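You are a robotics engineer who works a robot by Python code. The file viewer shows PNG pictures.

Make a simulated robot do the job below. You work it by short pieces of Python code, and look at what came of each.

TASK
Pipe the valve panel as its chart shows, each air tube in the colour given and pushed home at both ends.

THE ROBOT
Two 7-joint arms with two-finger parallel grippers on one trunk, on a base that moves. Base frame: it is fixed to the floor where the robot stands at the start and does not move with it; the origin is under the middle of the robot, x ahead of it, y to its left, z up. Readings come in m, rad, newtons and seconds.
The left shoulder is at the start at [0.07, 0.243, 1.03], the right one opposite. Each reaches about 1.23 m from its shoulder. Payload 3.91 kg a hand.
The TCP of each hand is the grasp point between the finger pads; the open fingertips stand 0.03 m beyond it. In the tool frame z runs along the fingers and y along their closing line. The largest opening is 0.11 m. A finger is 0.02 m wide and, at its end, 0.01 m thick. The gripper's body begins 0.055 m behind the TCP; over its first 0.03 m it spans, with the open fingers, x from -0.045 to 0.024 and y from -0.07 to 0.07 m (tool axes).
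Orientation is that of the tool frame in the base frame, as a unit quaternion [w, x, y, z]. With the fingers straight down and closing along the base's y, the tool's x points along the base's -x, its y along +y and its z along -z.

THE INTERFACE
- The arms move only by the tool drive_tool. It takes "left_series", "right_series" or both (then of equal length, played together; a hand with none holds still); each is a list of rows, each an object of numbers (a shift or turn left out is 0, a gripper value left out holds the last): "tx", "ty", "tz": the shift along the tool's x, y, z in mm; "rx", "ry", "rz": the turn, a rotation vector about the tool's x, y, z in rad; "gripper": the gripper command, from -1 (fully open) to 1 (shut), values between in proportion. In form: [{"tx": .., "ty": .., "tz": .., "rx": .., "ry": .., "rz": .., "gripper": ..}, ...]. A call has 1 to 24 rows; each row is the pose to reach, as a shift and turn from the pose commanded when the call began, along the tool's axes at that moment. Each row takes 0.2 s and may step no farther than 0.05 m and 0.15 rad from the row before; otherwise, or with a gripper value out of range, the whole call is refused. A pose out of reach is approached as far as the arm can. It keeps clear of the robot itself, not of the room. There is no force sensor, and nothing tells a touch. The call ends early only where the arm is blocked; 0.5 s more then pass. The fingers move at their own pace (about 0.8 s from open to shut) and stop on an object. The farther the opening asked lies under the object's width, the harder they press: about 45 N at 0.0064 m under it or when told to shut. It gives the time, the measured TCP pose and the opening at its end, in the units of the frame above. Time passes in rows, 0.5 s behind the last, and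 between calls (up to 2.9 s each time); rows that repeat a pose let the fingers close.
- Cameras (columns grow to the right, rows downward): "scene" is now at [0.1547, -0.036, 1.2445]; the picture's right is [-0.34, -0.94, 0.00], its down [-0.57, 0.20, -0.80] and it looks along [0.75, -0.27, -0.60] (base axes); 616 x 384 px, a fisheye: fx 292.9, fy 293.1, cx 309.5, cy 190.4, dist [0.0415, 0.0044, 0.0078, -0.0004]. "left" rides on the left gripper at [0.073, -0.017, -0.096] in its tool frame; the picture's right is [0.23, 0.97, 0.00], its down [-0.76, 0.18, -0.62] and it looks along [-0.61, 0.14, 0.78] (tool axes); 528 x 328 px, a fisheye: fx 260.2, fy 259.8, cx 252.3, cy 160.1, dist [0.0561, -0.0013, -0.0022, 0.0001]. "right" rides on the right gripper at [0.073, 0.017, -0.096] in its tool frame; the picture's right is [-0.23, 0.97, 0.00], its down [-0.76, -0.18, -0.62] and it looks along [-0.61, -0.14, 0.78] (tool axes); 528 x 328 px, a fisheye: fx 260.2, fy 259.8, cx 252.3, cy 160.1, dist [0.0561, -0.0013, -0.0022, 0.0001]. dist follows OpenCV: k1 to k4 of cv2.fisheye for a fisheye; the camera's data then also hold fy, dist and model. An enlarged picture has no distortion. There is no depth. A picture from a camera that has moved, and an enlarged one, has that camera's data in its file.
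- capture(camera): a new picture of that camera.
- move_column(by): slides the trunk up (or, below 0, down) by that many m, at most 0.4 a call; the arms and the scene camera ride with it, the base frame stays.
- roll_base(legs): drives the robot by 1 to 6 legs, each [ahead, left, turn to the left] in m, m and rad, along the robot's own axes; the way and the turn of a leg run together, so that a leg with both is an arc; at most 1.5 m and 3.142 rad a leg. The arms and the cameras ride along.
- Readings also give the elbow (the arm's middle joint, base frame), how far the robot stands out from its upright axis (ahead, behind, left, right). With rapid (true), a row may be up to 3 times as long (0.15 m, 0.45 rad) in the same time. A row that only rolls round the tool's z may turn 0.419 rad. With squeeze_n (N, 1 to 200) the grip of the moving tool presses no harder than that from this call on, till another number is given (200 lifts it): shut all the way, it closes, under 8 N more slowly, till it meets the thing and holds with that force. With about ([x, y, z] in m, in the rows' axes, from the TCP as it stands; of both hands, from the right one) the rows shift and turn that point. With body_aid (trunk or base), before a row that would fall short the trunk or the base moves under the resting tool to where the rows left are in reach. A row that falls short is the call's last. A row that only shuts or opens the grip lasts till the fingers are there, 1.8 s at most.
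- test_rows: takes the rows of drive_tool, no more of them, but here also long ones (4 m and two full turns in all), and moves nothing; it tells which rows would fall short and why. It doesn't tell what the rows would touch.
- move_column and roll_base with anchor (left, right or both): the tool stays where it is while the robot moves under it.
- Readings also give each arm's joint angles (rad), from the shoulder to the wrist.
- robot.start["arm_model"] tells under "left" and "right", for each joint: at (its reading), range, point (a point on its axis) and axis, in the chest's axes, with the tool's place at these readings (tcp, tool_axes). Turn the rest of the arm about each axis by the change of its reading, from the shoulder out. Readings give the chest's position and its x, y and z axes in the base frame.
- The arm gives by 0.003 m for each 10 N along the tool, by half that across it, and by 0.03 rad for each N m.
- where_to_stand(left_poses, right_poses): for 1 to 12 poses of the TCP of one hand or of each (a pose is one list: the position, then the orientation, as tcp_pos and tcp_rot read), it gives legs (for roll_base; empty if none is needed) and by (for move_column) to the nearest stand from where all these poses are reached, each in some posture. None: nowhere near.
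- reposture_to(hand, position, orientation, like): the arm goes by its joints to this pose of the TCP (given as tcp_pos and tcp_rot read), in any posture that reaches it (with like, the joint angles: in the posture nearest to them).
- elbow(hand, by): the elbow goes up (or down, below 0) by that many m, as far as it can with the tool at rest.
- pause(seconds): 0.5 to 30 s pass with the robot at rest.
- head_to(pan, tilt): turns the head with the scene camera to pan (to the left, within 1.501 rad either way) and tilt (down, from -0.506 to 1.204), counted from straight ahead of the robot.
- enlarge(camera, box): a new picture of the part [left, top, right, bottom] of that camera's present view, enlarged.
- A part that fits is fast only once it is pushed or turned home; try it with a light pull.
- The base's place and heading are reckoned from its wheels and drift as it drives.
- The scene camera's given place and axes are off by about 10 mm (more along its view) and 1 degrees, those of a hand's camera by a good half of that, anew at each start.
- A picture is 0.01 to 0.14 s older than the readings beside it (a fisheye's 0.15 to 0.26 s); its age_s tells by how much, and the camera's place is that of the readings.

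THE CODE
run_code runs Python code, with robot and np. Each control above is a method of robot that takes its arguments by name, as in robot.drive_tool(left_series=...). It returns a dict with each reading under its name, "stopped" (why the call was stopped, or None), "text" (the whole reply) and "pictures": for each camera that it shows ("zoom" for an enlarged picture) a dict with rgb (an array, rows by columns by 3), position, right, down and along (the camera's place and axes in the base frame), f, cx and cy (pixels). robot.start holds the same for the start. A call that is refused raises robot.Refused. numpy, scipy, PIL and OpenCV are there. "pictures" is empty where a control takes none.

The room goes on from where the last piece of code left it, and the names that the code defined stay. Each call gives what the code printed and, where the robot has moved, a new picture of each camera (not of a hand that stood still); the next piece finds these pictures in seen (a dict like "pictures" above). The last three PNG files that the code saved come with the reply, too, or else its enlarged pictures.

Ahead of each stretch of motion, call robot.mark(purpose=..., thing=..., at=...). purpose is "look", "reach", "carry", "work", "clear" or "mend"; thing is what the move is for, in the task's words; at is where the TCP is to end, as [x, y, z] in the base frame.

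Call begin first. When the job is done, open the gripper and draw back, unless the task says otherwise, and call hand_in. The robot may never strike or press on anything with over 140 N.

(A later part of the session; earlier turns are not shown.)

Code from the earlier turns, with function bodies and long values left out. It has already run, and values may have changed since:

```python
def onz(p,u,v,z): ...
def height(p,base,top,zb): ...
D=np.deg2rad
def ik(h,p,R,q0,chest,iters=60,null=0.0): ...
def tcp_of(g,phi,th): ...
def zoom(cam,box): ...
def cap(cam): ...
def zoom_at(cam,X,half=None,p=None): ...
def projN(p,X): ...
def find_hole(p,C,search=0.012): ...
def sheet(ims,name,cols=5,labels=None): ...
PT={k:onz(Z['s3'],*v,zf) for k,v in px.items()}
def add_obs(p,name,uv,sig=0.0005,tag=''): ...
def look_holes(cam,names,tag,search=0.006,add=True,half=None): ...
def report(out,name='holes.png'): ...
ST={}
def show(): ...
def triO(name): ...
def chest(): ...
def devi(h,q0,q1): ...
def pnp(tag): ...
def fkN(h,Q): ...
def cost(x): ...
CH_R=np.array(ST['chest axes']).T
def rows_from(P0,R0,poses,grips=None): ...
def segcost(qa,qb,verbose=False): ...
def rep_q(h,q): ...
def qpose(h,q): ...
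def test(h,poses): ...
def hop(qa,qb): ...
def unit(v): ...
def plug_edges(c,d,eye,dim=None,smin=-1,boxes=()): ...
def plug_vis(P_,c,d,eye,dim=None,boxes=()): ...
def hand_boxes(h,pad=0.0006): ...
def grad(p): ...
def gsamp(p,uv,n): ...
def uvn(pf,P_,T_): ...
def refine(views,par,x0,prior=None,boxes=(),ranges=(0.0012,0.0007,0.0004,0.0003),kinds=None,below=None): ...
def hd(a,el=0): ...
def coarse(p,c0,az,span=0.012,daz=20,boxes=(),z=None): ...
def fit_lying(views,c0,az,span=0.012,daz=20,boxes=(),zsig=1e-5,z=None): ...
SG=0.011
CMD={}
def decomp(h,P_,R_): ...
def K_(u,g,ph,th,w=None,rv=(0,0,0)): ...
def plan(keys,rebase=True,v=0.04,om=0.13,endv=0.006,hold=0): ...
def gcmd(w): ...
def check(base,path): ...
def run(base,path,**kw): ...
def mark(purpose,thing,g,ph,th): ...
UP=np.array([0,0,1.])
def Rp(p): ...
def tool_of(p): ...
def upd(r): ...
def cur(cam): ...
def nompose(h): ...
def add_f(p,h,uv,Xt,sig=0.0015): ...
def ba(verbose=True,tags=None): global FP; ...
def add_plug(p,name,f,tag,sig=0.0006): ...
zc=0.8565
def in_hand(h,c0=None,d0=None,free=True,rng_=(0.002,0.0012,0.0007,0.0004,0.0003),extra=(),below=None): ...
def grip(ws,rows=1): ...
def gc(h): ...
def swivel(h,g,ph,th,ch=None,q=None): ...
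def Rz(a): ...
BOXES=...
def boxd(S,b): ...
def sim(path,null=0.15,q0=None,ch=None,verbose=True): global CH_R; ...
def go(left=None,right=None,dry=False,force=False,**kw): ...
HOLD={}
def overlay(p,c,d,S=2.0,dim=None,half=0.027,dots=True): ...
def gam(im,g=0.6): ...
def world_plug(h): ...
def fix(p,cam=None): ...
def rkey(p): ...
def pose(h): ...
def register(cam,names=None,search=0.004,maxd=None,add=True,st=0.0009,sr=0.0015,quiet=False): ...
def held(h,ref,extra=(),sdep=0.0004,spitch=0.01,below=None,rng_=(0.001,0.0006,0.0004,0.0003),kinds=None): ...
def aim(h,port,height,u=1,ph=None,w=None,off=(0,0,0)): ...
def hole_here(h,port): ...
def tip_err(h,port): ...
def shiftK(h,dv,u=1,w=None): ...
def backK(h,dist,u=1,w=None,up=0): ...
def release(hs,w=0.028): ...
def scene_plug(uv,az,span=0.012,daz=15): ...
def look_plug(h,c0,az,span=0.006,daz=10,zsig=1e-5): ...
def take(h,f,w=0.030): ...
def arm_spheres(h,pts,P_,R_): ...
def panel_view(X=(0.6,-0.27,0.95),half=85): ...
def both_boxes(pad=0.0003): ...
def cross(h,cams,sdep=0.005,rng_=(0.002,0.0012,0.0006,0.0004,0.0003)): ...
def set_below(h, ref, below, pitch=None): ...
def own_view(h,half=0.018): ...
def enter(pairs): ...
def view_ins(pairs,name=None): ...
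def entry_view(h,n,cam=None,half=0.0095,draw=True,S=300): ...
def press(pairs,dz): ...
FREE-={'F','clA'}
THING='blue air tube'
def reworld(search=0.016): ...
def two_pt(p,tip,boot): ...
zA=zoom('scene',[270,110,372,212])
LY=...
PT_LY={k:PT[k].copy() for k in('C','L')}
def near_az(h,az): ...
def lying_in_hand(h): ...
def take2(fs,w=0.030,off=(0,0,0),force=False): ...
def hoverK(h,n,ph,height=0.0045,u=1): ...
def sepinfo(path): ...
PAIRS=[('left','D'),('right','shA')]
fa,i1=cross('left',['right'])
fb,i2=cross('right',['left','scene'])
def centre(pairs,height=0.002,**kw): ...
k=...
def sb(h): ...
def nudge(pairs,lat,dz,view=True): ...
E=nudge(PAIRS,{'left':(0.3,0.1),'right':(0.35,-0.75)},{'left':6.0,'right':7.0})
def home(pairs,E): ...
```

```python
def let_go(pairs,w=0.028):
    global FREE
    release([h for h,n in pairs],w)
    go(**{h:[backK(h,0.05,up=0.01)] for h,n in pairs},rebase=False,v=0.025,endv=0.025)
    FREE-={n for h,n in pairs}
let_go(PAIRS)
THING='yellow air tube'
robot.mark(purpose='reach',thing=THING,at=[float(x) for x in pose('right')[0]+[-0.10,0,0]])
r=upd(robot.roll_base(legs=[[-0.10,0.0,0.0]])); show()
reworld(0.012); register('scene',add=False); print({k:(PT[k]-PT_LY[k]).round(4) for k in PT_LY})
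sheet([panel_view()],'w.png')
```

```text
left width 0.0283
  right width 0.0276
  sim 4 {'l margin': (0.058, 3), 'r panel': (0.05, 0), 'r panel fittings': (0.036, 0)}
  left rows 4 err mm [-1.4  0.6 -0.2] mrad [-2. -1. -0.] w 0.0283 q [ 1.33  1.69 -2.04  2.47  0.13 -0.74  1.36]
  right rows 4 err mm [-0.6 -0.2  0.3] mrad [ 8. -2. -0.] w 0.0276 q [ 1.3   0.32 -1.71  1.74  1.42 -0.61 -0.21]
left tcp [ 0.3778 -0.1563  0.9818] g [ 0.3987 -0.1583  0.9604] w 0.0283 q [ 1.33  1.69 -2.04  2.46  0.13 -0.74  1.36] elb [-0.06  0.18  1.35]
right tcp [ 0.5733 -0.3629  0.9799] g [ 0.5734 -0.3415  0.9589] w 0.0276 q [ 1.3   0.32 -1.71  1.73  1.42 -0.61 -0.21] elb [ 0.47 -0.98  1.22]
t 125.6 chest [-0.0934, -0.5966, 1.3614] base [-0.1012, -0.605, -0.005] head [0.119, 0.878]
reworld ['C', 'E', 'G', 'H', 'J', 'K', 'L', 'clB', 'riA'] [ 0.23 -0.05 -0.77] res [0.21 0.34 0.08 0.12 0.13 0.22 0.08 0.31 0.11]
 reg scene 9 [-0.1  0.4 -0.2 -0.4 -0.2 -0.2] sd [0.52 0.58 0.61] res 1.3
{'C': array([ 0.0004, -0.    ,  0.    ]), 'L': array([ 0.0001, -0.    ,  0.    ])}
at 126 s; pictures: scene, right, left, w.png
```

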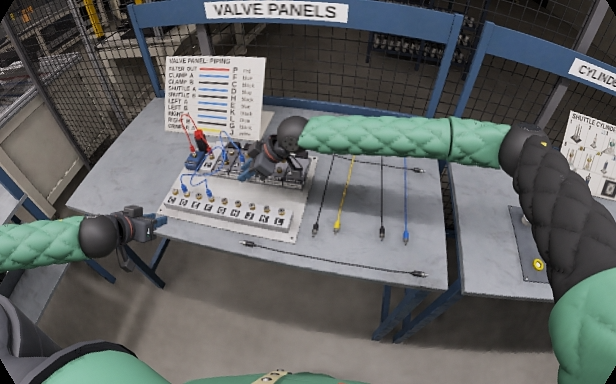

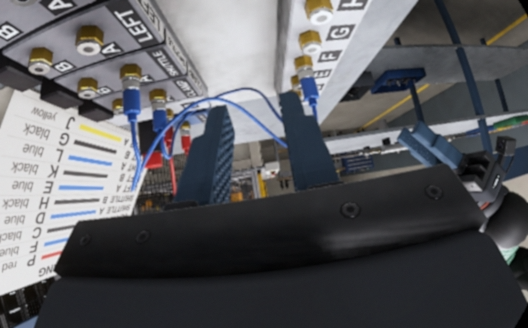

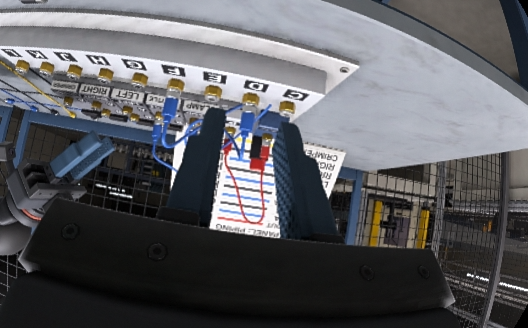

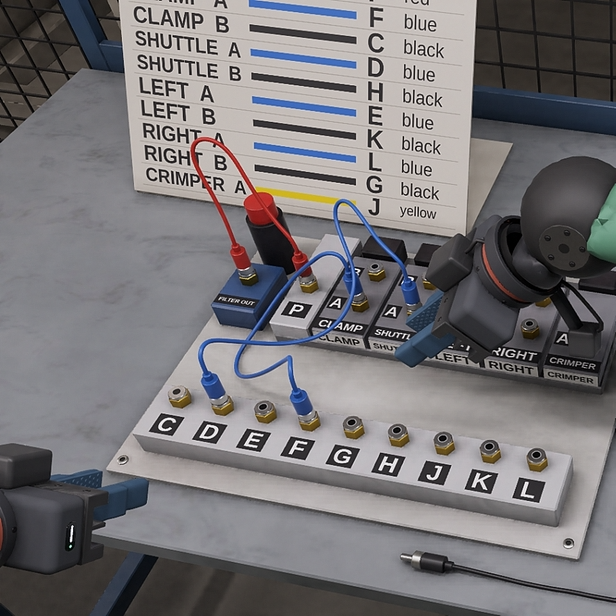

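```python
TUBEBOX=(np.array([0.64,-0.30,0.95]),Rz(-5.4),np.array([0.13,0.21,0.075]))
_sim=sim
def sim(path,null=0.15,q0=None,ch=None,verbose=True):
    global CH_R
    CH_R=np.array(ST['chest axes']).T; ch=chest() if ch is None else ch
    q={h:np.array(ST[h+'_joint angles']) for h in['left','right']} if q0 is None else dict(q0); worst={}; n=len(next(iter(path.values())))
    def rec(k,v,i):
        if k not in worst or v<worst[k][0]: worst[k]=(round(float(v),3),i)
    for i in range(n):
        SP={}
        for h in['left','right']:
            P_,R_=path[h][i][:2] if h in path else pose(h)
            q[h],e,m,pts=ik(h,P_,R_,q[h],ch,9,null if h in path else 0); SP[h]=arm_spheres(h,pts,P_,R_)
            if h in path:
                rec(h[0]+' margin',m if e<2e-3 else -e,i)
                for k,b in BOXES.items(): rec(h[0]+' '+k,(boxd(SP[h][0],b)-SP[h][1]).min(),i)
                rec(h[0]+' arm over panel tubes',(boxd(SP[h][0][:14],TUBEBOX)-SP[h][1][:14]).min(),i)
        rec('arms',(np.linalg.norm(SP['left'][0][:,None]-SP['right'][0][None],axis=2)-SP['left'][1][:,None]-SP['right'][1][None]).min(),i)
    out={k:v for k,v in worst.items() if v[0]<(0.12 if 'margin' in k else 0.035)}
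    if verbose: print('  sim',n,out)
    return out,q
def approach(nl,nr,viaL,viaR,w=0.036,dry=False,hl=0.03,hr=0.03):
    a,b=LY[nl],LY[nr]; azl=a['az']; azr=b['az']
    KL=viaL+[K_(0.87,a['g']+[0,0,hl+0.04],azl,43,w),K_(1,a['g']+[0,0,hl],azl,45)]
    KR=viaR+[K_(0.87,b['g']+[0,0,hr+0.04],azr,43,w),K_(1,b['g']+[0,0,hr],azr,45)]
    b_,p_=plan(dict(left=KL,right=KR)); _,pe=plan(dict(left=[K_(1,a['g'],azl,45)],right=[K_(1,b['g'],azr,45)])); full={h:p_[h]+pe[h][-1:] for h in p_}
    print(sim(full)[1]); ok,txt=check(b_,full)
    if not ok or dry: print(txt); return None
    mark('reach',THING,b['g'],azr,45); go(left=KL,right=KR,hold=1)
    for h in('left','right'): register(h,add=False,quiet=True)
    fs={'left':look_plug('left',a['c'],azl,span=0.007,daz=7.5),'right':look_plug('right',b['c'],azr,span=0.007,daz=7.5)}
    sheet(fs['left']['ims']+fs['right']['ims'],'w.png'); return fs
fs=approach('yellowL','yellowR',[K_(0.5,[0.47,-0.42,1.0],172,0,0.036)],[K_(0.15,[0.59,-0.39,0.99],-85,-40),K_(0.5,[0.79,-0.60,1.02],-50,0,0.036)])
```

```text
sim 23 {'l margin': (0.027, 2), 'l arm over panel tubes': (-0.015, 22), 'arms': (0.016, 22)}
{'left': array([ 1.2414,  0.3391, -1.7873,  1.4852,  1.9389, -1.6711,  0.9704]), 'right': array([ 1.2402,  0.3238, -1.7084,  1.1062,  0.5484, -0.9455, -1.6872])}
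  sim 23 {'l margin': (0.027, 2), 'l arm over panel tubes': (0.006, 21), 'arms': (0.017, 22)}
  left rows 23 err mm [0.6 0.8 0.3] mrad [-6. -5.  0.] w 0.0355 q [ 1.32  0.37 -1.82  1.58  1.99 -1.64  1.01]
  right rows 23 err mm [ 2.1  0.9 -0.5] mrad [-3.  7.  1.] w 0.0358 q [ 1.51  0.29 -2.12  1.22  0.75 -0.87 -1.44]
right no holes
  left sees plug [ 0.4823 -0.6142  0.8565] 172.7 med 0.65 [89]
  right sees plug [ 0.9672 -0.6967  0.8565] -11.5 med 1.04 [85]
at 131 s; pictures: scene, right, left, w.png
```

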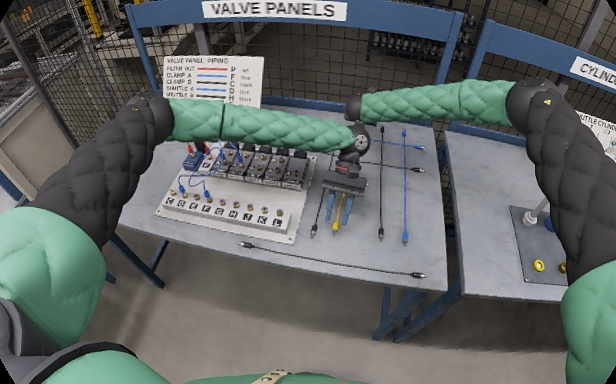

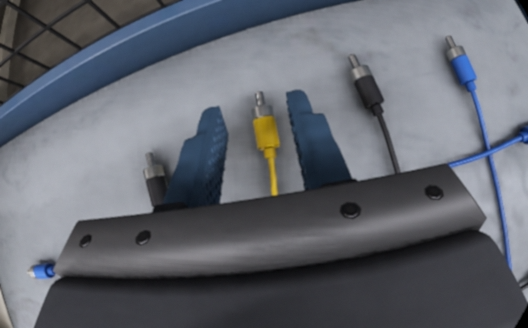

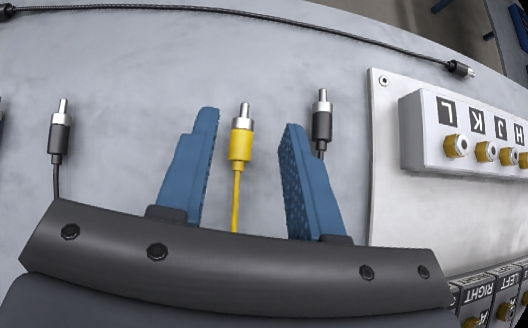

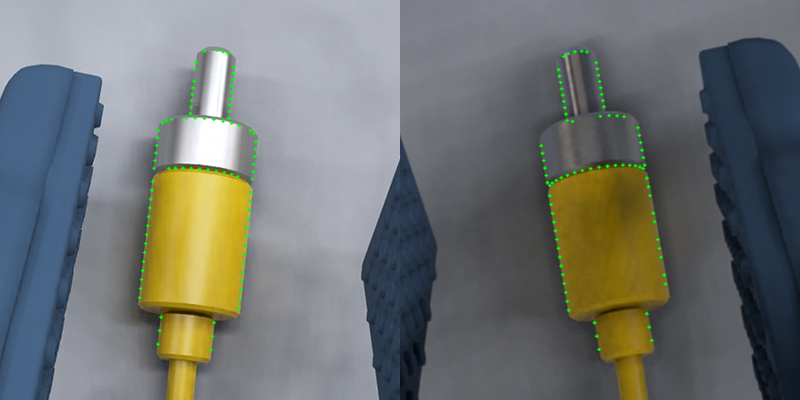

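```python
ims=take2(fs,force=True); sheet(ims,'w0.png',4)
HOLD['right']=set_below('right',HOLD['right'],-1.2)
def arrive(pairs,KL,KR,force=False):
    b_,p_=plan(dict(left=KL,right=KR),v=0.035,om=0.12); sepinfo(p_)
    e=KR[-1]; mark('carry',THING,e['g'],e['ph'],e['th'])
    go(left=KL,right=KR,v=0.035,om=0.12,endv=0.003,hold=1,force=force)
    for c_ in['scene','left','right']: register(c_,add=False)
    for h,n in pairs: tip_err(h,n)
gl,gr=gc('left'),gc('right'); pl,pr=decomp('left',*CMD['left'])[1],decomp('right',*CMD['right'])[1]
PAIRS=[('left','J'),('right','crA')]
eL=hoverK('left','J',174.6,0.010); eR=hoverK('right','crA',-12,0.010)
KL=[K_(0.1,gl+[0.004,0,0.025],pl,42),K_(0.45,[0.52,-0.56,1.0],173,-5),K_(0.8,eL['g']+[0,-0.02,0.06],174,-40),eL]
KR=[K_(0.1,gr+[-0.01,0.002,0.025],pr,42),K_(0.45,[0.82,-0.63,1.0],-12,-5),K_(0.8,eR['g']+[0.02,-0.015,0.06],-12,-40),eR]
arrive(PAIRS,KL,KR,force=True)
fa,i1=cross('left',['right']); fb,i2=cross('right',['left'])
sheet(i1+i2,'w.png',4); sheet([panel_view((0.6,-0.35,0.93))],'w1.png')
```

```text
sim 5 {'l arm over panel tubes': (-0.021, 4), 'arms': (0.028, 0)}
  left rows 5 err mm [-0.7  1.5  1.4] mrad [ 3.  3. -2.] w 0.0306 q [ 1.27  0.37 -1.82  1.55  1.98 -1.6   1.03]
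  right rows 5 err mm [-1.5 -0.1  1.1] mrad [ 6. -3. -5.] w 0.0297 q [ 1.47  0.27 -2.12  1.17  0.71 -0.85 -1.42]
  left lying: along/side/below [-1.13 -1.4  -0.41] below by size -0.53 by plane 0.70 med 0.48
  right lying: along/side/below [-0.26  2.3  -0.42] below by size -3.63 by plane 0.39 med 1.39
  left width 0.0135
  right width 0.0132
left held: c [ 7.77 -0.04 37.19] below -0.41 pitch 44.9 yaw 0.0 med 0.70 [50]
right held: c [ 8.07  0.05 37.47] below -0.43 pitch 44.9 yaw 0.0 med 0.85 [42]
  sep [0.46 0.41 0.34 0.28 0.21 0.18]
  sim 20 {'l margin': (0.102, 14), 'l arm over panel tubes': (-0.009, 0), 'arms': (0.029, 0)}
  left rows 20 err mm [-1.7 -2.  -1.2] mrad [ 6. -8.  2.] w 0.0135 q [ 1.37  1.04 -2.05  2.38  0.14 -1.2   1.7 ]
  right rows 20 err mm [-2.6 -1.8  0.9] mrad [ 4. -3.  5.] w 0.0132 q [ 1.37  0.16 -1.77  1.12  2.2  -1.61 -2.05]
 reg scene 8 [-0.1  0.5 -0.4  0.2  0.  -0.5] sd [0.52 0.63 0.78] res 1.1
 reg left 7 [-0.2  0.6  0.7  0.   0.9 -1.1] sd [0.08 0.12 0.13] res 1.0
 reg right ['leA', 'leB', 'riA', 'riB', 'crA'] [-1.   0.2 -0.7 -1.6  0.3 -0.2] sd [0.18 0.15 0.18] res 0.9
  left J tip-hole: side -1.33 back 1.51 up 9.52
  right crA tip-hole: side 2.26 back -3.15 up 10.16
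left held: c [ 7.65  0.13 38.73] below 0.77 pitch 44.9 yaw 0.0 med 0.81 [47, 6]
right held: c [ 8.75 -0.17 37.62] below -0.80 pitch 44.8 yaw 0.0 med 0.64 [48, 57]
at 138 s; pictures: scene, right, left, w0.png, w.png, w1.png
```

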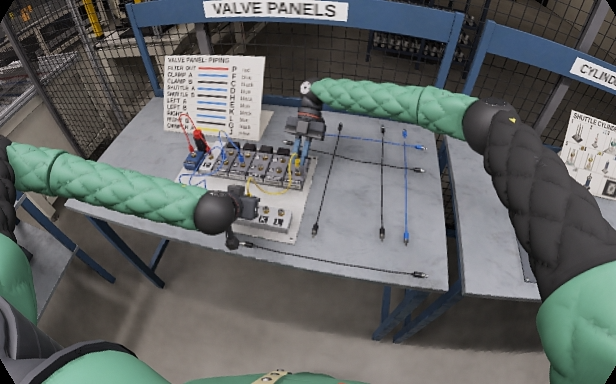

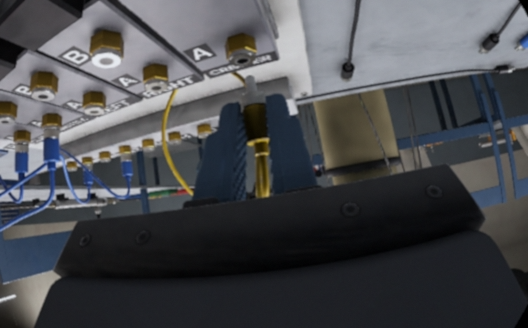

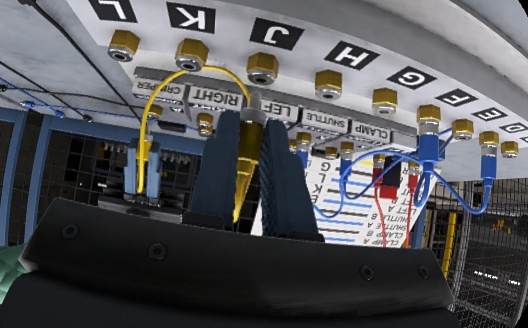

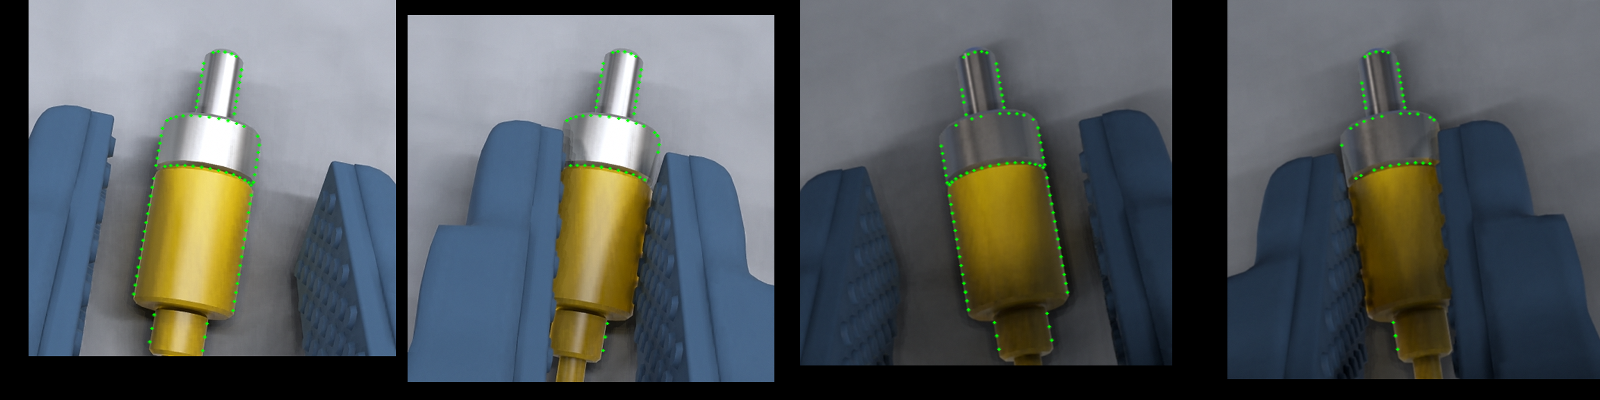

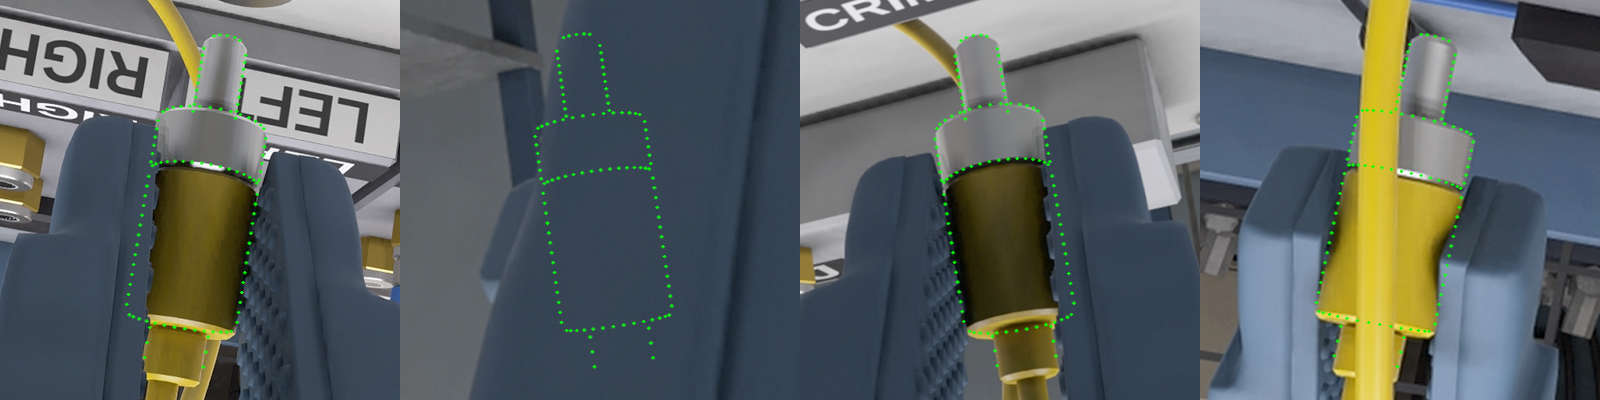

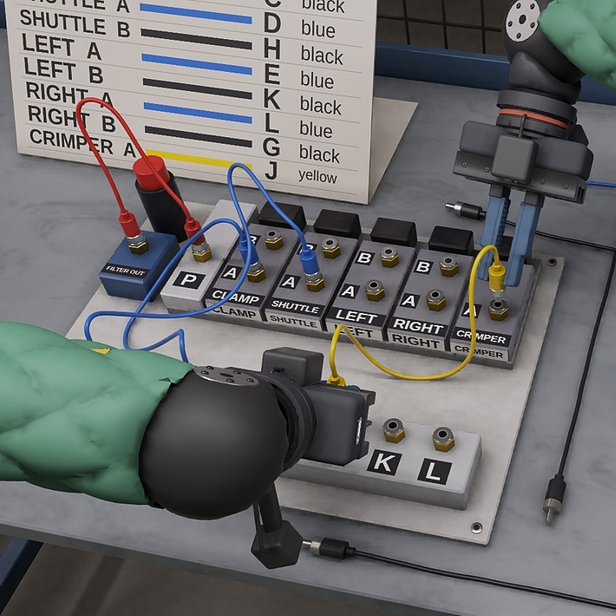

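```python
HOLD['left']=set_below('left',fa,-0.2); HOLD['right']=fb
def centre_enter(pairs,height=0.0025):
    k={h:[aim(h,n,height)] for h,n in pairs}; h=pairs[-1][0]
    mark('carry',THING,k[h][-1]['g'],k[h][-1]['ph'],k[h][-1]['th'])
    go(**k,v=0.005,endv=0.002,hold=1); lat={}; dz={}
    for h,n in pairs:
        register(h,add=False,quiet=True); e=tip_err(h,n); y,bk=sb(h); lat[h]=(-0.6*(e@y)*1000,-0.6*(e@bk)*1000); dz[h]=e[2]*1000+5.0
        if np.hypot(e[0],e[1])>0.003: raise RuntimeError('far off')
    return nudge(pairs,lat,dz)
E=centre_enter(PAIRS)
```

```text
sim 5 {'r arm over panel tubes': (0.033, 4)}
  left rows 5 err mm [1.5 0.6 0.3] mrad [-3.  1.  1.] w 0.0135 q [ 1.36  1.04 -2.05  2.37  0.14 -1.18  1.7 ]
  right rows 5 err mm [ 3.2 -0.6  0.3] mrad [ 1.  6. -1.] w 0.0132 q [ 1.36  0.14 -1.76  1.08  2.2  -1.63 -2.07]
  left J tip-hole: side -0.90 back -0.50 up 2.46
  right crA tip-hole: side -0.56 back 1.22 up 2.53
  sim 6 {'r arm over panel tubes': (0.026, 5)}
  left rows 6 err mm [ 0.6 -0.7  1.9] mrad [-2. -5.  1.] w 0.0135 q [ 1.35  1.04 -2.05  2.35  0.12 -1.18  1.7 ]
  right rows 6 err mm [3.  1.1 1.4] mrad [1. 9. 1.] w 0.0132 q [ 1.36  0.14 -1.78  1.07  2.21 -1.62 -2.08]
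  left J tip-hole: side 0.10 back -0.29 up -3.05
  right crA tip-hole: side 0.03 back 0.31 up -3.35
at 141 s; pictures: scene, right, left, w.png
```

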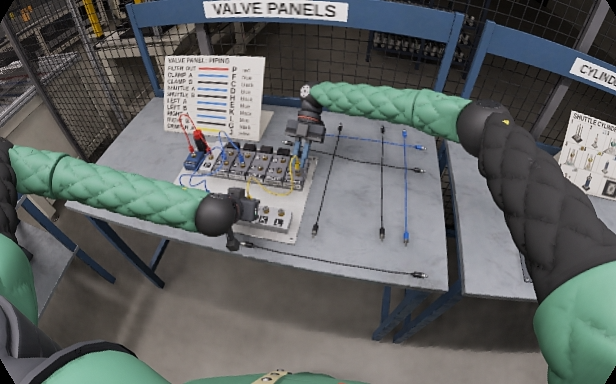

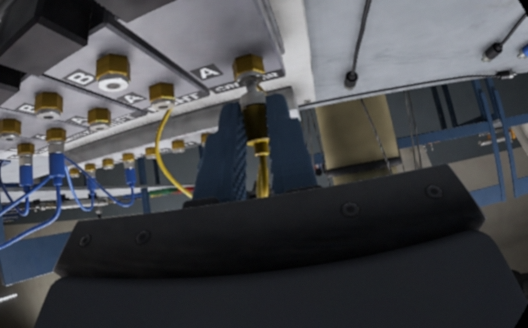

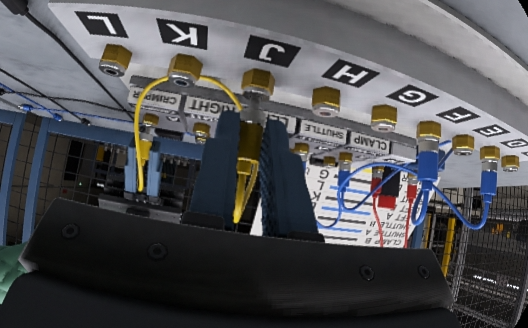

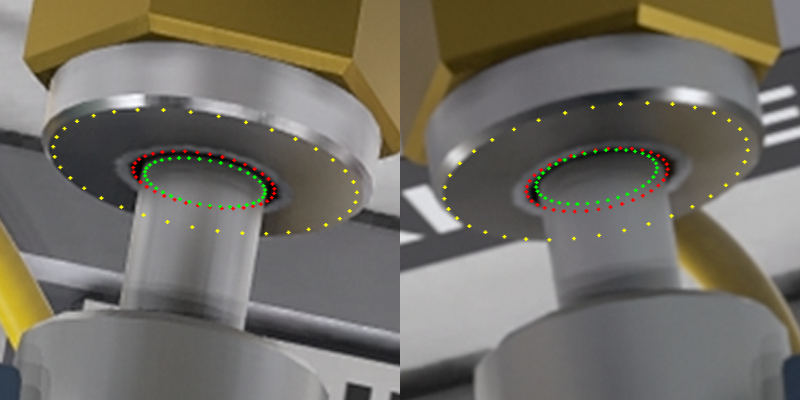

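```python
def home(pairs,E):
    dz={h:0.0120+E[h][2]+0.0052 for h,n in pairs}
    E1,i1=press(pairs,dz)
    if any(e[2]>-0.0113 for e in E1.values()):
        sheet(i1,'w.png',4); raise RuntimeError('not flush')
    E2,i2=press(pairs,{h:-0.0093 for h,n in pairs}); sheet(i1+i2,'w.png',4)
    print('moved under pull, mm',{h:round(float(E2[h][2]-E1[h][2])*1000,2) for h,n in pairs}); return E1,E2
E1,E2=home(PAIRS,E)
```

```text
sim 7 {'r arm over panel tubes': (0.015, 6)}
  left rows 7 err mm [1.7 0.6 6.1] mrad [ -2. -17.   2.] w 0.0135 q [ 1.32  1.04 -2.04  2.34  0.09 -1.18  1.72]
  right rows 7 err mm [ 3.1 -0.3  5.6] mrad [ 3. 17.  1.] w 0.0132 q [ 1.34  0.13 -1.78  1.04  2.2  -1.63 -2.1 ]
  left J tip-hole: side 0.16 back -0.35 up -12.33
  right crA tip-hole: side -0.08 back 0.13 up -12.13
  sim 6 {'r arm over panel tubes': (0.019, 0)}
  left rows 6 err mm [ 1.2  0.7 -3.4] mrad [-3.  6. -0.] w 0.0135 q [ 1.33  1.04 -2.04  2.35  0.12 -1.18  1.7 ]
  right rows 6 err mm [ 2.8  1.  -2.6] mrad [-0.  5. -2.] w 0.0132 q [ 1.35  0.14 -1.78  1.07  2.19 -1.61 -2.08]
  left J tip-hole: side 0.17 back -0.13 up -12.31
  right crA tip-hole: side 0.02 back 0.25 up -12.03
moved under pull, mm {'left': 0.02, 'right': 0.11}
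at 144 s; pictures: scene, right, left, w.png
```

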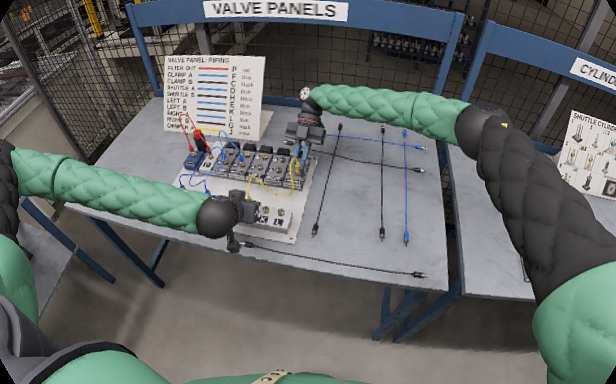

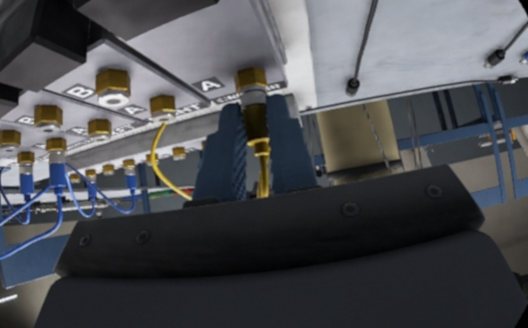

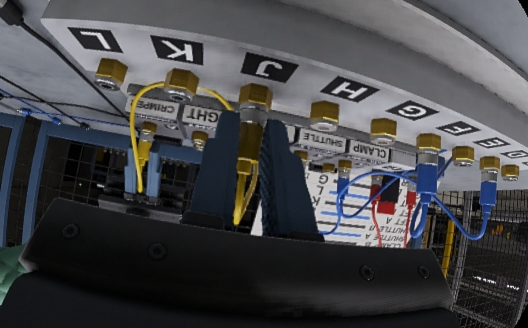

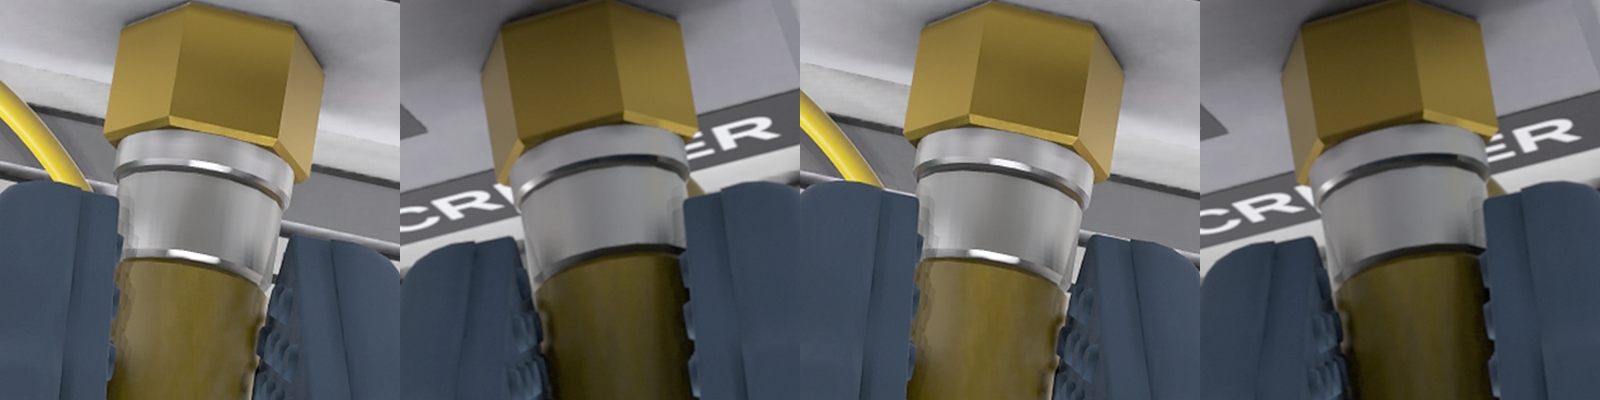

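```python
let_go(PAIRS); register('scene',add=False)
z1=zoom_at('scene',[0.76,-0.42,0.89],p=cur('scene')); z2=zoom_at('scene',[0.69,-0.25,0.95],p=cur('scene'))
sheet([z1['rgb'],zA['rgb'],z2['rgb']],'w.png',3)
```

```text
left width 0.0282
  right width 0.0282
  sim 4 {'l margin': (0.06, 3), 'r arm over panel tubes': (0.031, 0)}
  left rows 4 err mm [1.1 0.1 0.3] mrad [-3. -2.  1.] w 0.0282 q [ 1.39  1.1  -2.05  2.47  0.15 -1.23  1.69]
  right rows 4 err mm [ 3.6  0.2 -0.5] mrad [-0.  2. -1.] w 0.0282 q [ 1.4   0.12 -1.76  1.    2.22 -1.69 -2.1 ]
 reg scene 8 [-0.5  0.2 -0.1  0.4  0.2 -0.5] sd [0.52 0.61 0.76] res 0.5
at 146 s; pictures: scene, right, left, w.png
```

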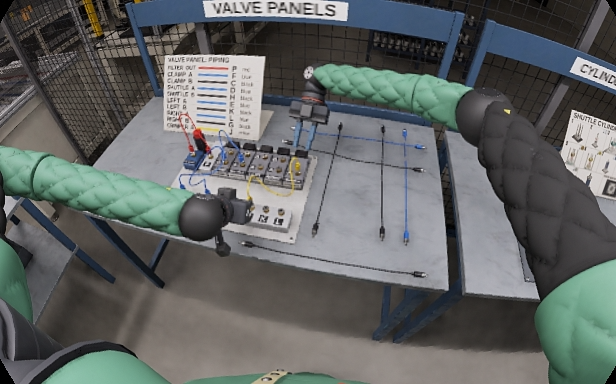

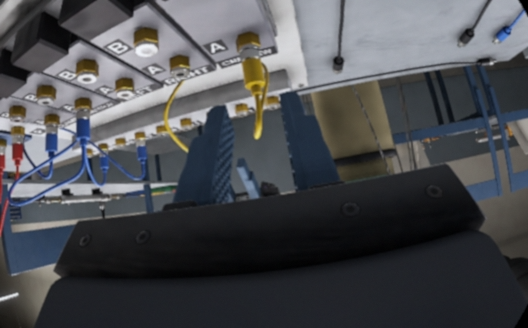

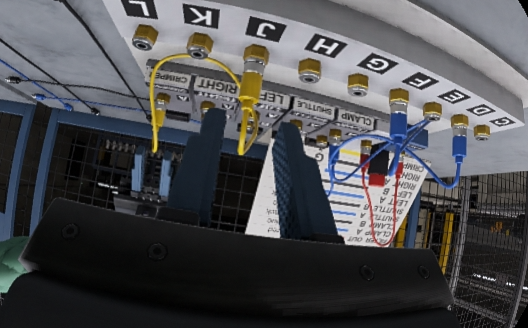

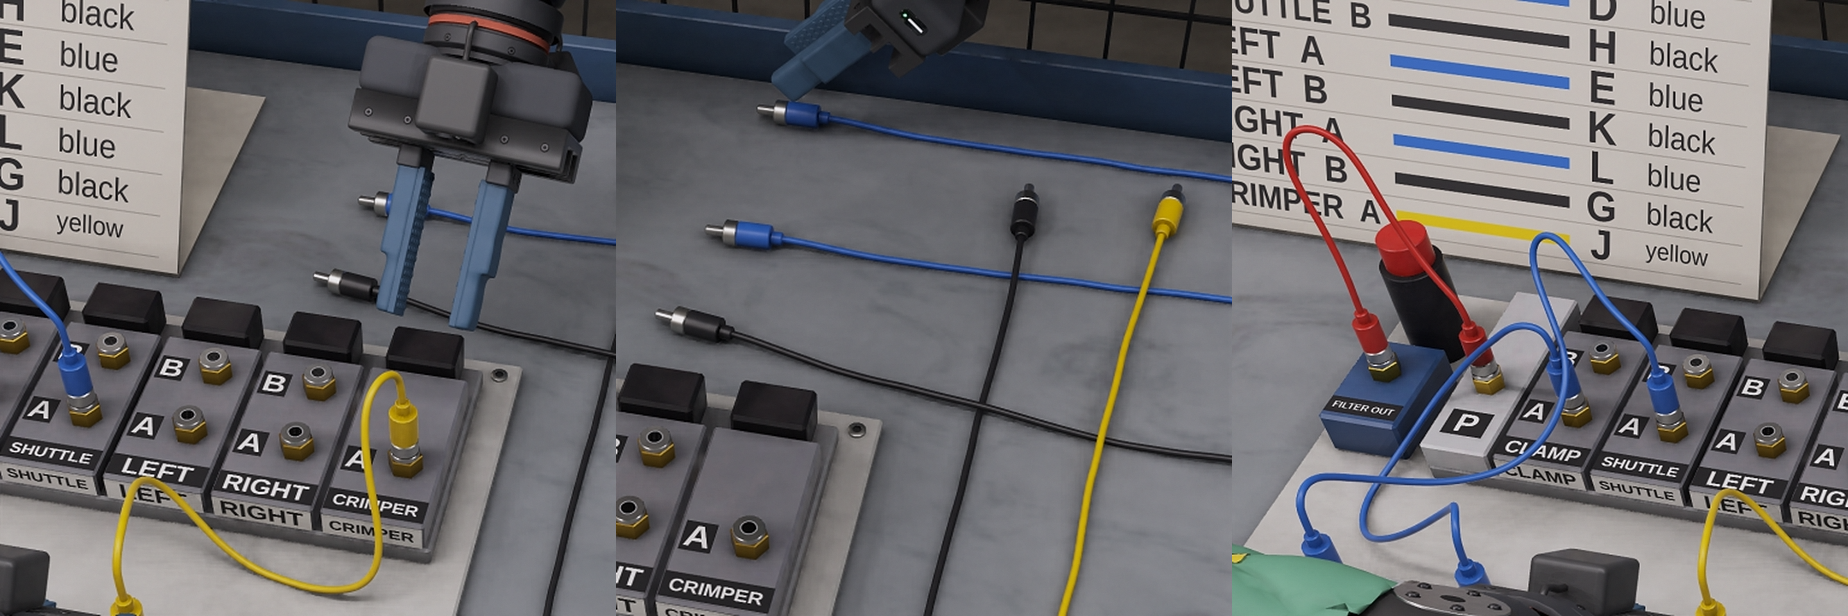

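```python
f1=fix(z1); Rr=fix(cur('right'))
zr=zoom('right',[0,0,150,110])
a=height(f1,(459,376),(462,355),0.886); print('solenoid front top',a)
print('back corners',onz(f1,465,334,a[1]),onz(f1,396,326,a[1]))
a_=LY['acrossL']; P_,R_=tcp_of(a_['g'],a_['az'],45); print('gripper corners',[(P_+R_@[x,y,z]).round(3) for x,y,z in[(-0.024,-0.055,-0.055),(-0.024,-0.055,-0.085),(-0.045,-0.02,-0.055)]])
sheet([zr['rgb']],'w0.png')
```

```text
solenoid front top (array([ 0.728 , -0.5066,  0.886 ]), np.float64(0.9021857508010132))
back corners [ 0.7452 -0.508   0.9022] [ 0.7473 -0.4687  0.9022]
gripper corners [array([ 0.757, -0.487,  0.9  ]), array([ 0.751, -0.507,  0.921]), array([ 0.787, -0.51 ,  0.885])]
at 146 s; pictures: w0.png
```

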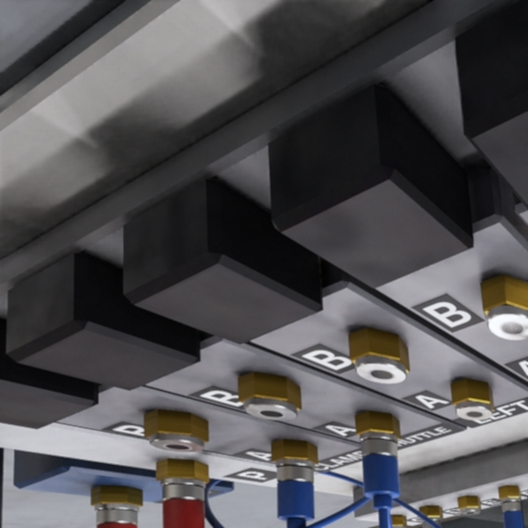

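```python
THING='black air tube'
BOXES['panel solenoids']=(np.array([0.753,-0.367,0.89]),Rz(-5.4),np.array([0.012,0.145,0.012]))
LY['acrossL']['az']=77.5
fs=approach('acrossL','acrossR',[K_(0.2,[0.49,-0.38,1.03],168,-28),K_(0.58,[0.72,-0.43,1.06],118,8,0.034)],[K_(0.15,[0.72,-0.53,0.99],-20,-40),K_(0.55,[0.75,-0.78,1.0],-62,0,0.034)],w=0.034)
```

```text
sim 24 {'l margin': (0.042, 1), 'l panel': (0.029, 23), 'l panel solenoids': (0.006, 23), 'l arm over panel tubes': (-0.029, 23)}
{'left': array([ 1.3845,  0.2635, -1.9783,  1.1364,  1.0144, -1.6433, -0.7486]), 'right': array([ 1.3998,  0.4397, -1.9902,  1.2934,  1.1537, -1.738 , -0.495 ])}
  sim 24 {'l margin': (0.042, 1), 'l panel solenoids': (0.031, 23), 'l arm over panel tubes': (-0.005, 23)}
Traceback (most recent call last):
  File "code92", line 5, in <module>
    fs=approach('acrossL','acrossR',[K_(0.2,[0.49,-0.38,1.03],168,-28),K_(0.58,[0.72,-0.43,1.06],118,8,0.034)],[K_(0.15,[0.72,-0.53,0.99],-20,-40),K_(0.55,[0.75,-0.78,1.0],-62,0,0.034)],w=0.034)
  File "code86", line 30, in approach
    mark('reach',THING,b['g'],azr,45); go(left=KL,right=KR,hold=1)
                                       ~~^^^^^^^^^^^^^^^^^^^^^^^^^
  File "code45", line 7, in go
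    if bad and not force: raise RuntimeError('not run '+str(bad))
                          ^^^^^^^^^^^^^^^^^^^^^^^^^^^^^^^^^^^^^^^
RuntimeError: not run {'l arm over panel tubes': (-0.005, 23)}
at 146 s; pictures: scene
```

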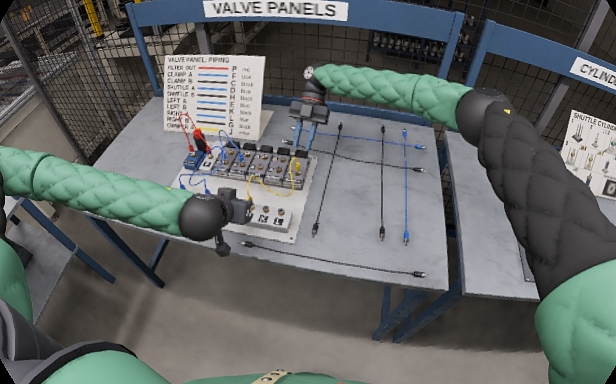

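```python
TUBEBOX=(np.array([0.60,-0.31,0.94]),Rz(-5.4),np.array([0.085,0.19,0.055]))
fs=approach('acrossL','acrossR',[K_(0.2,[0.49,-0.38,1.03],168,-28),K_(0.58,[0.72,-0.43,1.06],118,8,0.034)],[K_(0.15,[0.72,-0.53,0.99],-20,-40),K_(0.55,[0.75,-0.78,1.0],-62,0,0.034)],w=0.034)
```

```text
sim 24 {'l margin': (0.042, 1), 'l panel': (0.029, 23), 'l panel solenoids': (0.006, 23)}
{'left': array([ 1.3845,  0.2635, -1.9783,  1.1364,  1.0144, -1.6433, -0.7486]), 'right': array([ 1.3998,  0.4397, -1.9902,  1.2934,  1.1537, -1.738 , -0.495 ])}
  sim 24 {'l margin': (0.042, 1), 'l panel solenoids': (0.031, 23)}
  left rows 24 err mm [ 0.6 -0.5 -1.1] mrad [-2.  4. -2.] w 0.0334 q [ 1.53  0.25 -2.17  1.22  1.19 -1.57 -0.68]
  right rows 24 err mm [ 0.4  0.4 -1.1] mrad [ 4.  0. -1.] w 0.0339 q [ 1.58  0.4  -2.22  1.37  1.35 -1.64 -0.42]
right no holes
  left sees plug [ 0.8332 -0.415   0.8565] 76.0 med 0.52 [77]
  right sees plug [ 0.7524 -0.8949  0.8565] -94.2 med 0.61 [52]
at 152 s; pictures: scene, right, left, w.png
```

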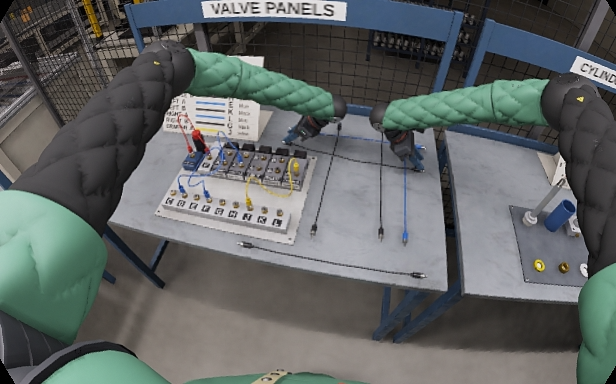

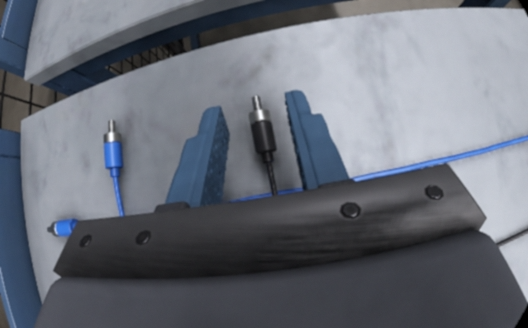

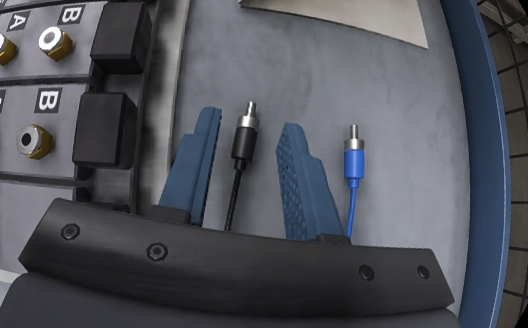

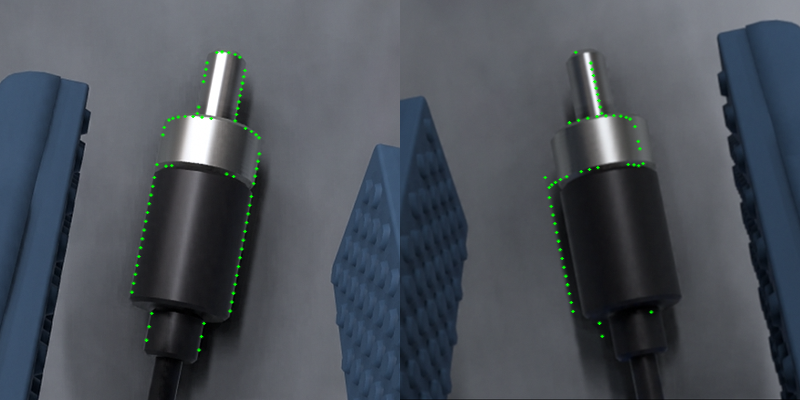

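```python
f=fs['right']; c=f['c']+0.0017*pose('right')[1][:,1]
f2=refine([f['z']],lambda x:(np.r_[x[:2],zc],hd(x[2]),None),[c[0],c[1],D(-96)],boxes=hand_boxes('right'),ranges=(0.0006,0.0004,0.0003)); f2['az']=np.rad2deg(f2['x'][2]); f2['g']=f2['c']-SG*f2['d']; print(f2['c'],f2['az'],f2['med'],f2['n'])
fs['right']=f2; fs['left']['az']=77.5
ims=take2(fs,force=True); sheet(f2['ims']+ims,'w0.png',5)
```

```text
[ 0.7506 -0.8943  0.8565] -95.38841813282053 0.3588596939860785 [77]
  sim 5 {'l panel': (0.029, 4), 'l panel solenoids': (0.006, 4)}
  left rows 5 err mm [0.4 2.6 0.3] mrad [ 3. -1. -1.] w 0.0306 q [ 1.49  0.24 -2.17  1.18  1.17 -1.55 -0.68]
  right rows 5 err mm [-0.5  0.   1.2] mrad [-2.  2. -2.] w 0.0302 q [ 1.54  0.38 -2.22  1.34  1.32 -1.62 -0.43]
  left lying: along/side/below [-3.    0.08 -0.41] below by size -2.19 by plane -0.46 med 0.59
  right lying: along/side/below [ 1.69 -1.91 -0.4 ] below by size -1.47 by plane 0.46 med 0.74
  left width 0.0137
  right width 0.0133
left held: c [ 6.33  0.16 35.75] below -0.41 pitch 44.8 yaw 0.0 med 0.41 [36]
right held: c [ 9.22 -0.14 38.65] below -0.40 pitch 44.9 yaw -0.0 med 0.69 [47]
at 154 s; pictures: scene, right, left, w0.png
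```

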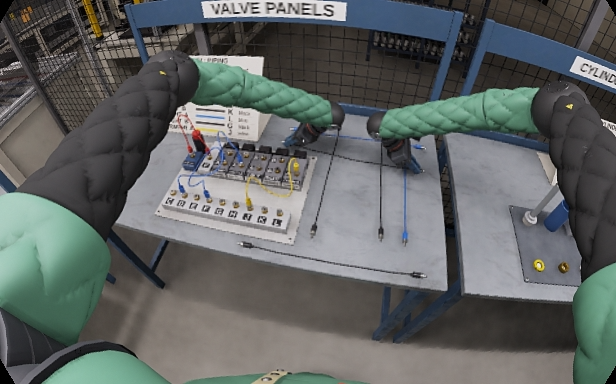

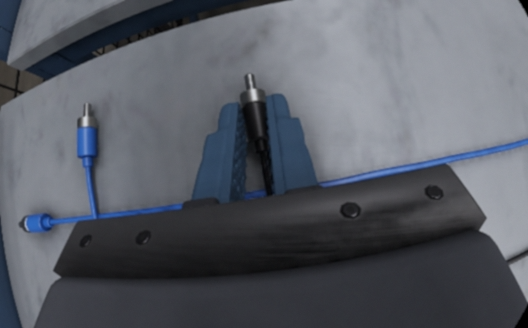

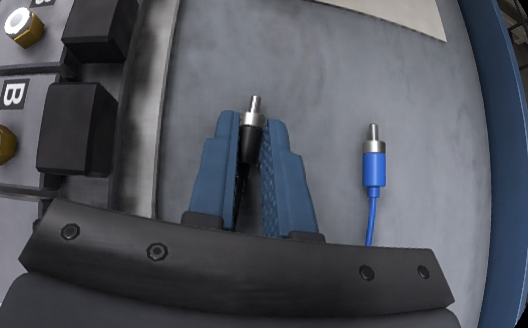

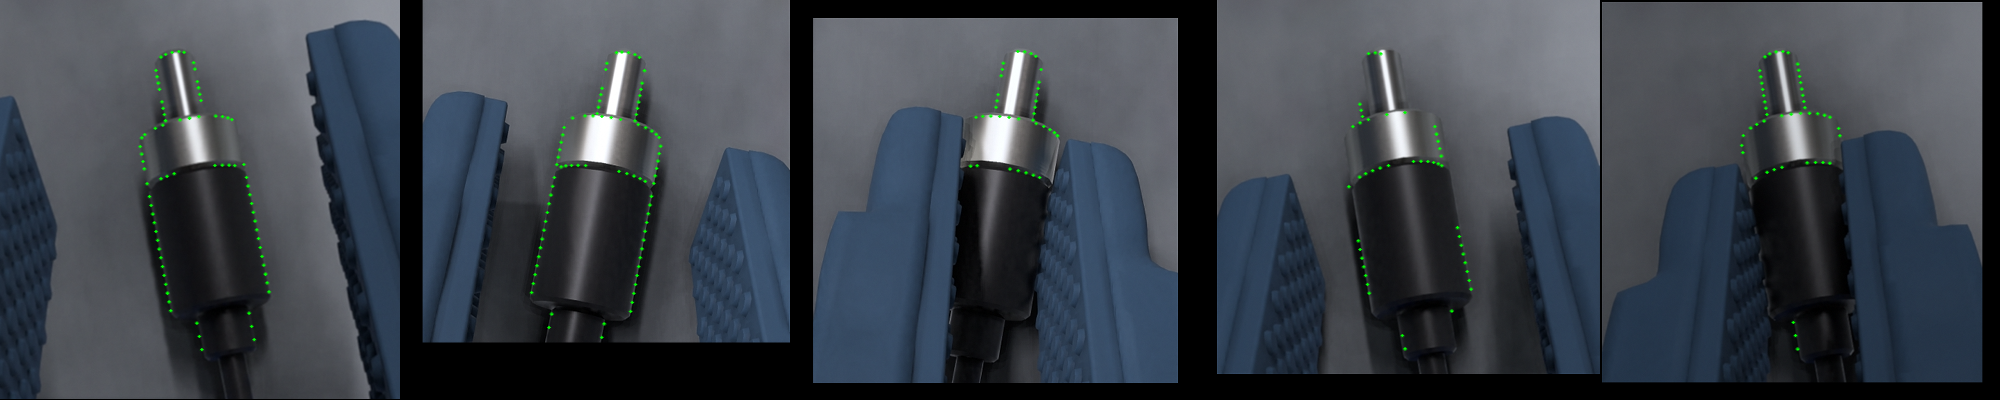

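```python
HOLD['right']=set_below('right',HOLD['right'],-1.0); HOLD['left']=set_below('left',HOLD['left'],-0.4)
gl,gr=gc('left'),gc('right'); pl,pr=decomp('left',*CMD['left'])[1],decomp('right',*CMD['right'])[1]
PAIRS=[('left','C'),('right','clB')]
eL=hoverK('left','C',174.6,0.010); eR=hoverK('right','clB',-55,0.010)
KL=[K_(0.08,gl+[0.002,-0.004,0.03],pl,43),K_(0.25,[0.80,-0.43,1.02],88,22),K_(0.5,[0.66,-0.31,1.10],125,-8),K_(0.75,[0.535,-0.135,1.08],165,-35),K_(0.9,eL['g']+[0,0,0.045],174,-45),eL]
KR=[K_(0.08,gr+[0.0,0.008,0.03],pr,43),K_(0.25,[0.76,-0.81,1.02],-92,18),K_(0.5,[0.77,-0.63,1.10],-75,-18),K_(0.75,[0.745,-0.31,1.09],-58,-40),K_(0.9,eR['g']+[0.004,-0.006,0.045],-55,-45),eR]
arrive(PAIRS,KL,KR)
fa,i1=cross('left',['right','scene']); fb,i2=cross('right',['left','scene'])
sheet(i1+i2,'w.png',3); sheet([panel_view((0.62,-0.25,0.95),70)],'w1.png')
```

```text
sep [0.46 0.42 0.37 0.35 0.34 0.32 0.3  0.28 0.24 0.23]
  sim 31 {'l panel solenoids': (0.016, 0)}
  left rows 31 err mm [-1.7 -3.1 -2.6] mrad [-4.  0.  3.] w 0.0137 q [ 1.28  1.5  -1.89  2.19  0.28 -0.64  1.32]
  right rows 31 err mm [-3.2  1.1 -1.6] mrad [-3. -1.  4.] w 0.0133 q [ 1.24 -0.11 -1.52  0.81  2.06 -1.23 -1.47]
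 reg scene 11 [-0.3  0.5 -0.4 -0.3 -0.4 -0.1] sd [0.45 0.59 0.62] res 1.1
 reg left ['C', 'E', 'G'] [-1.5  1.6  0.3 -1.5  0.2 -0.2] sd [0.2  0.2  0.22] res 0.6
 reg right ['G', 'H', 'clB'] [-1.  -0.3 -0.6 -0.6  1.1 -0.5] sd [0.11 0.38 0.28] res 0.4
  left C tip-hole: side -2.08 back 3.10 up 7.69
  right clB tip-hole: side 3.14 back -2.86 up 7.69
left held: c [ 6.25  0.07 36.98] below 0.52 pitch 44.8 yaw 0.0 med 0.51 [48, 52, 0]
right held: c [ 9.66 -0.02 38.65] below -0.71 pitch 44.8 yaw -0.0 med 0.70 [52, 56, 29]
at 162 s; pictures: scene, right, left, w.png, w1.png
```

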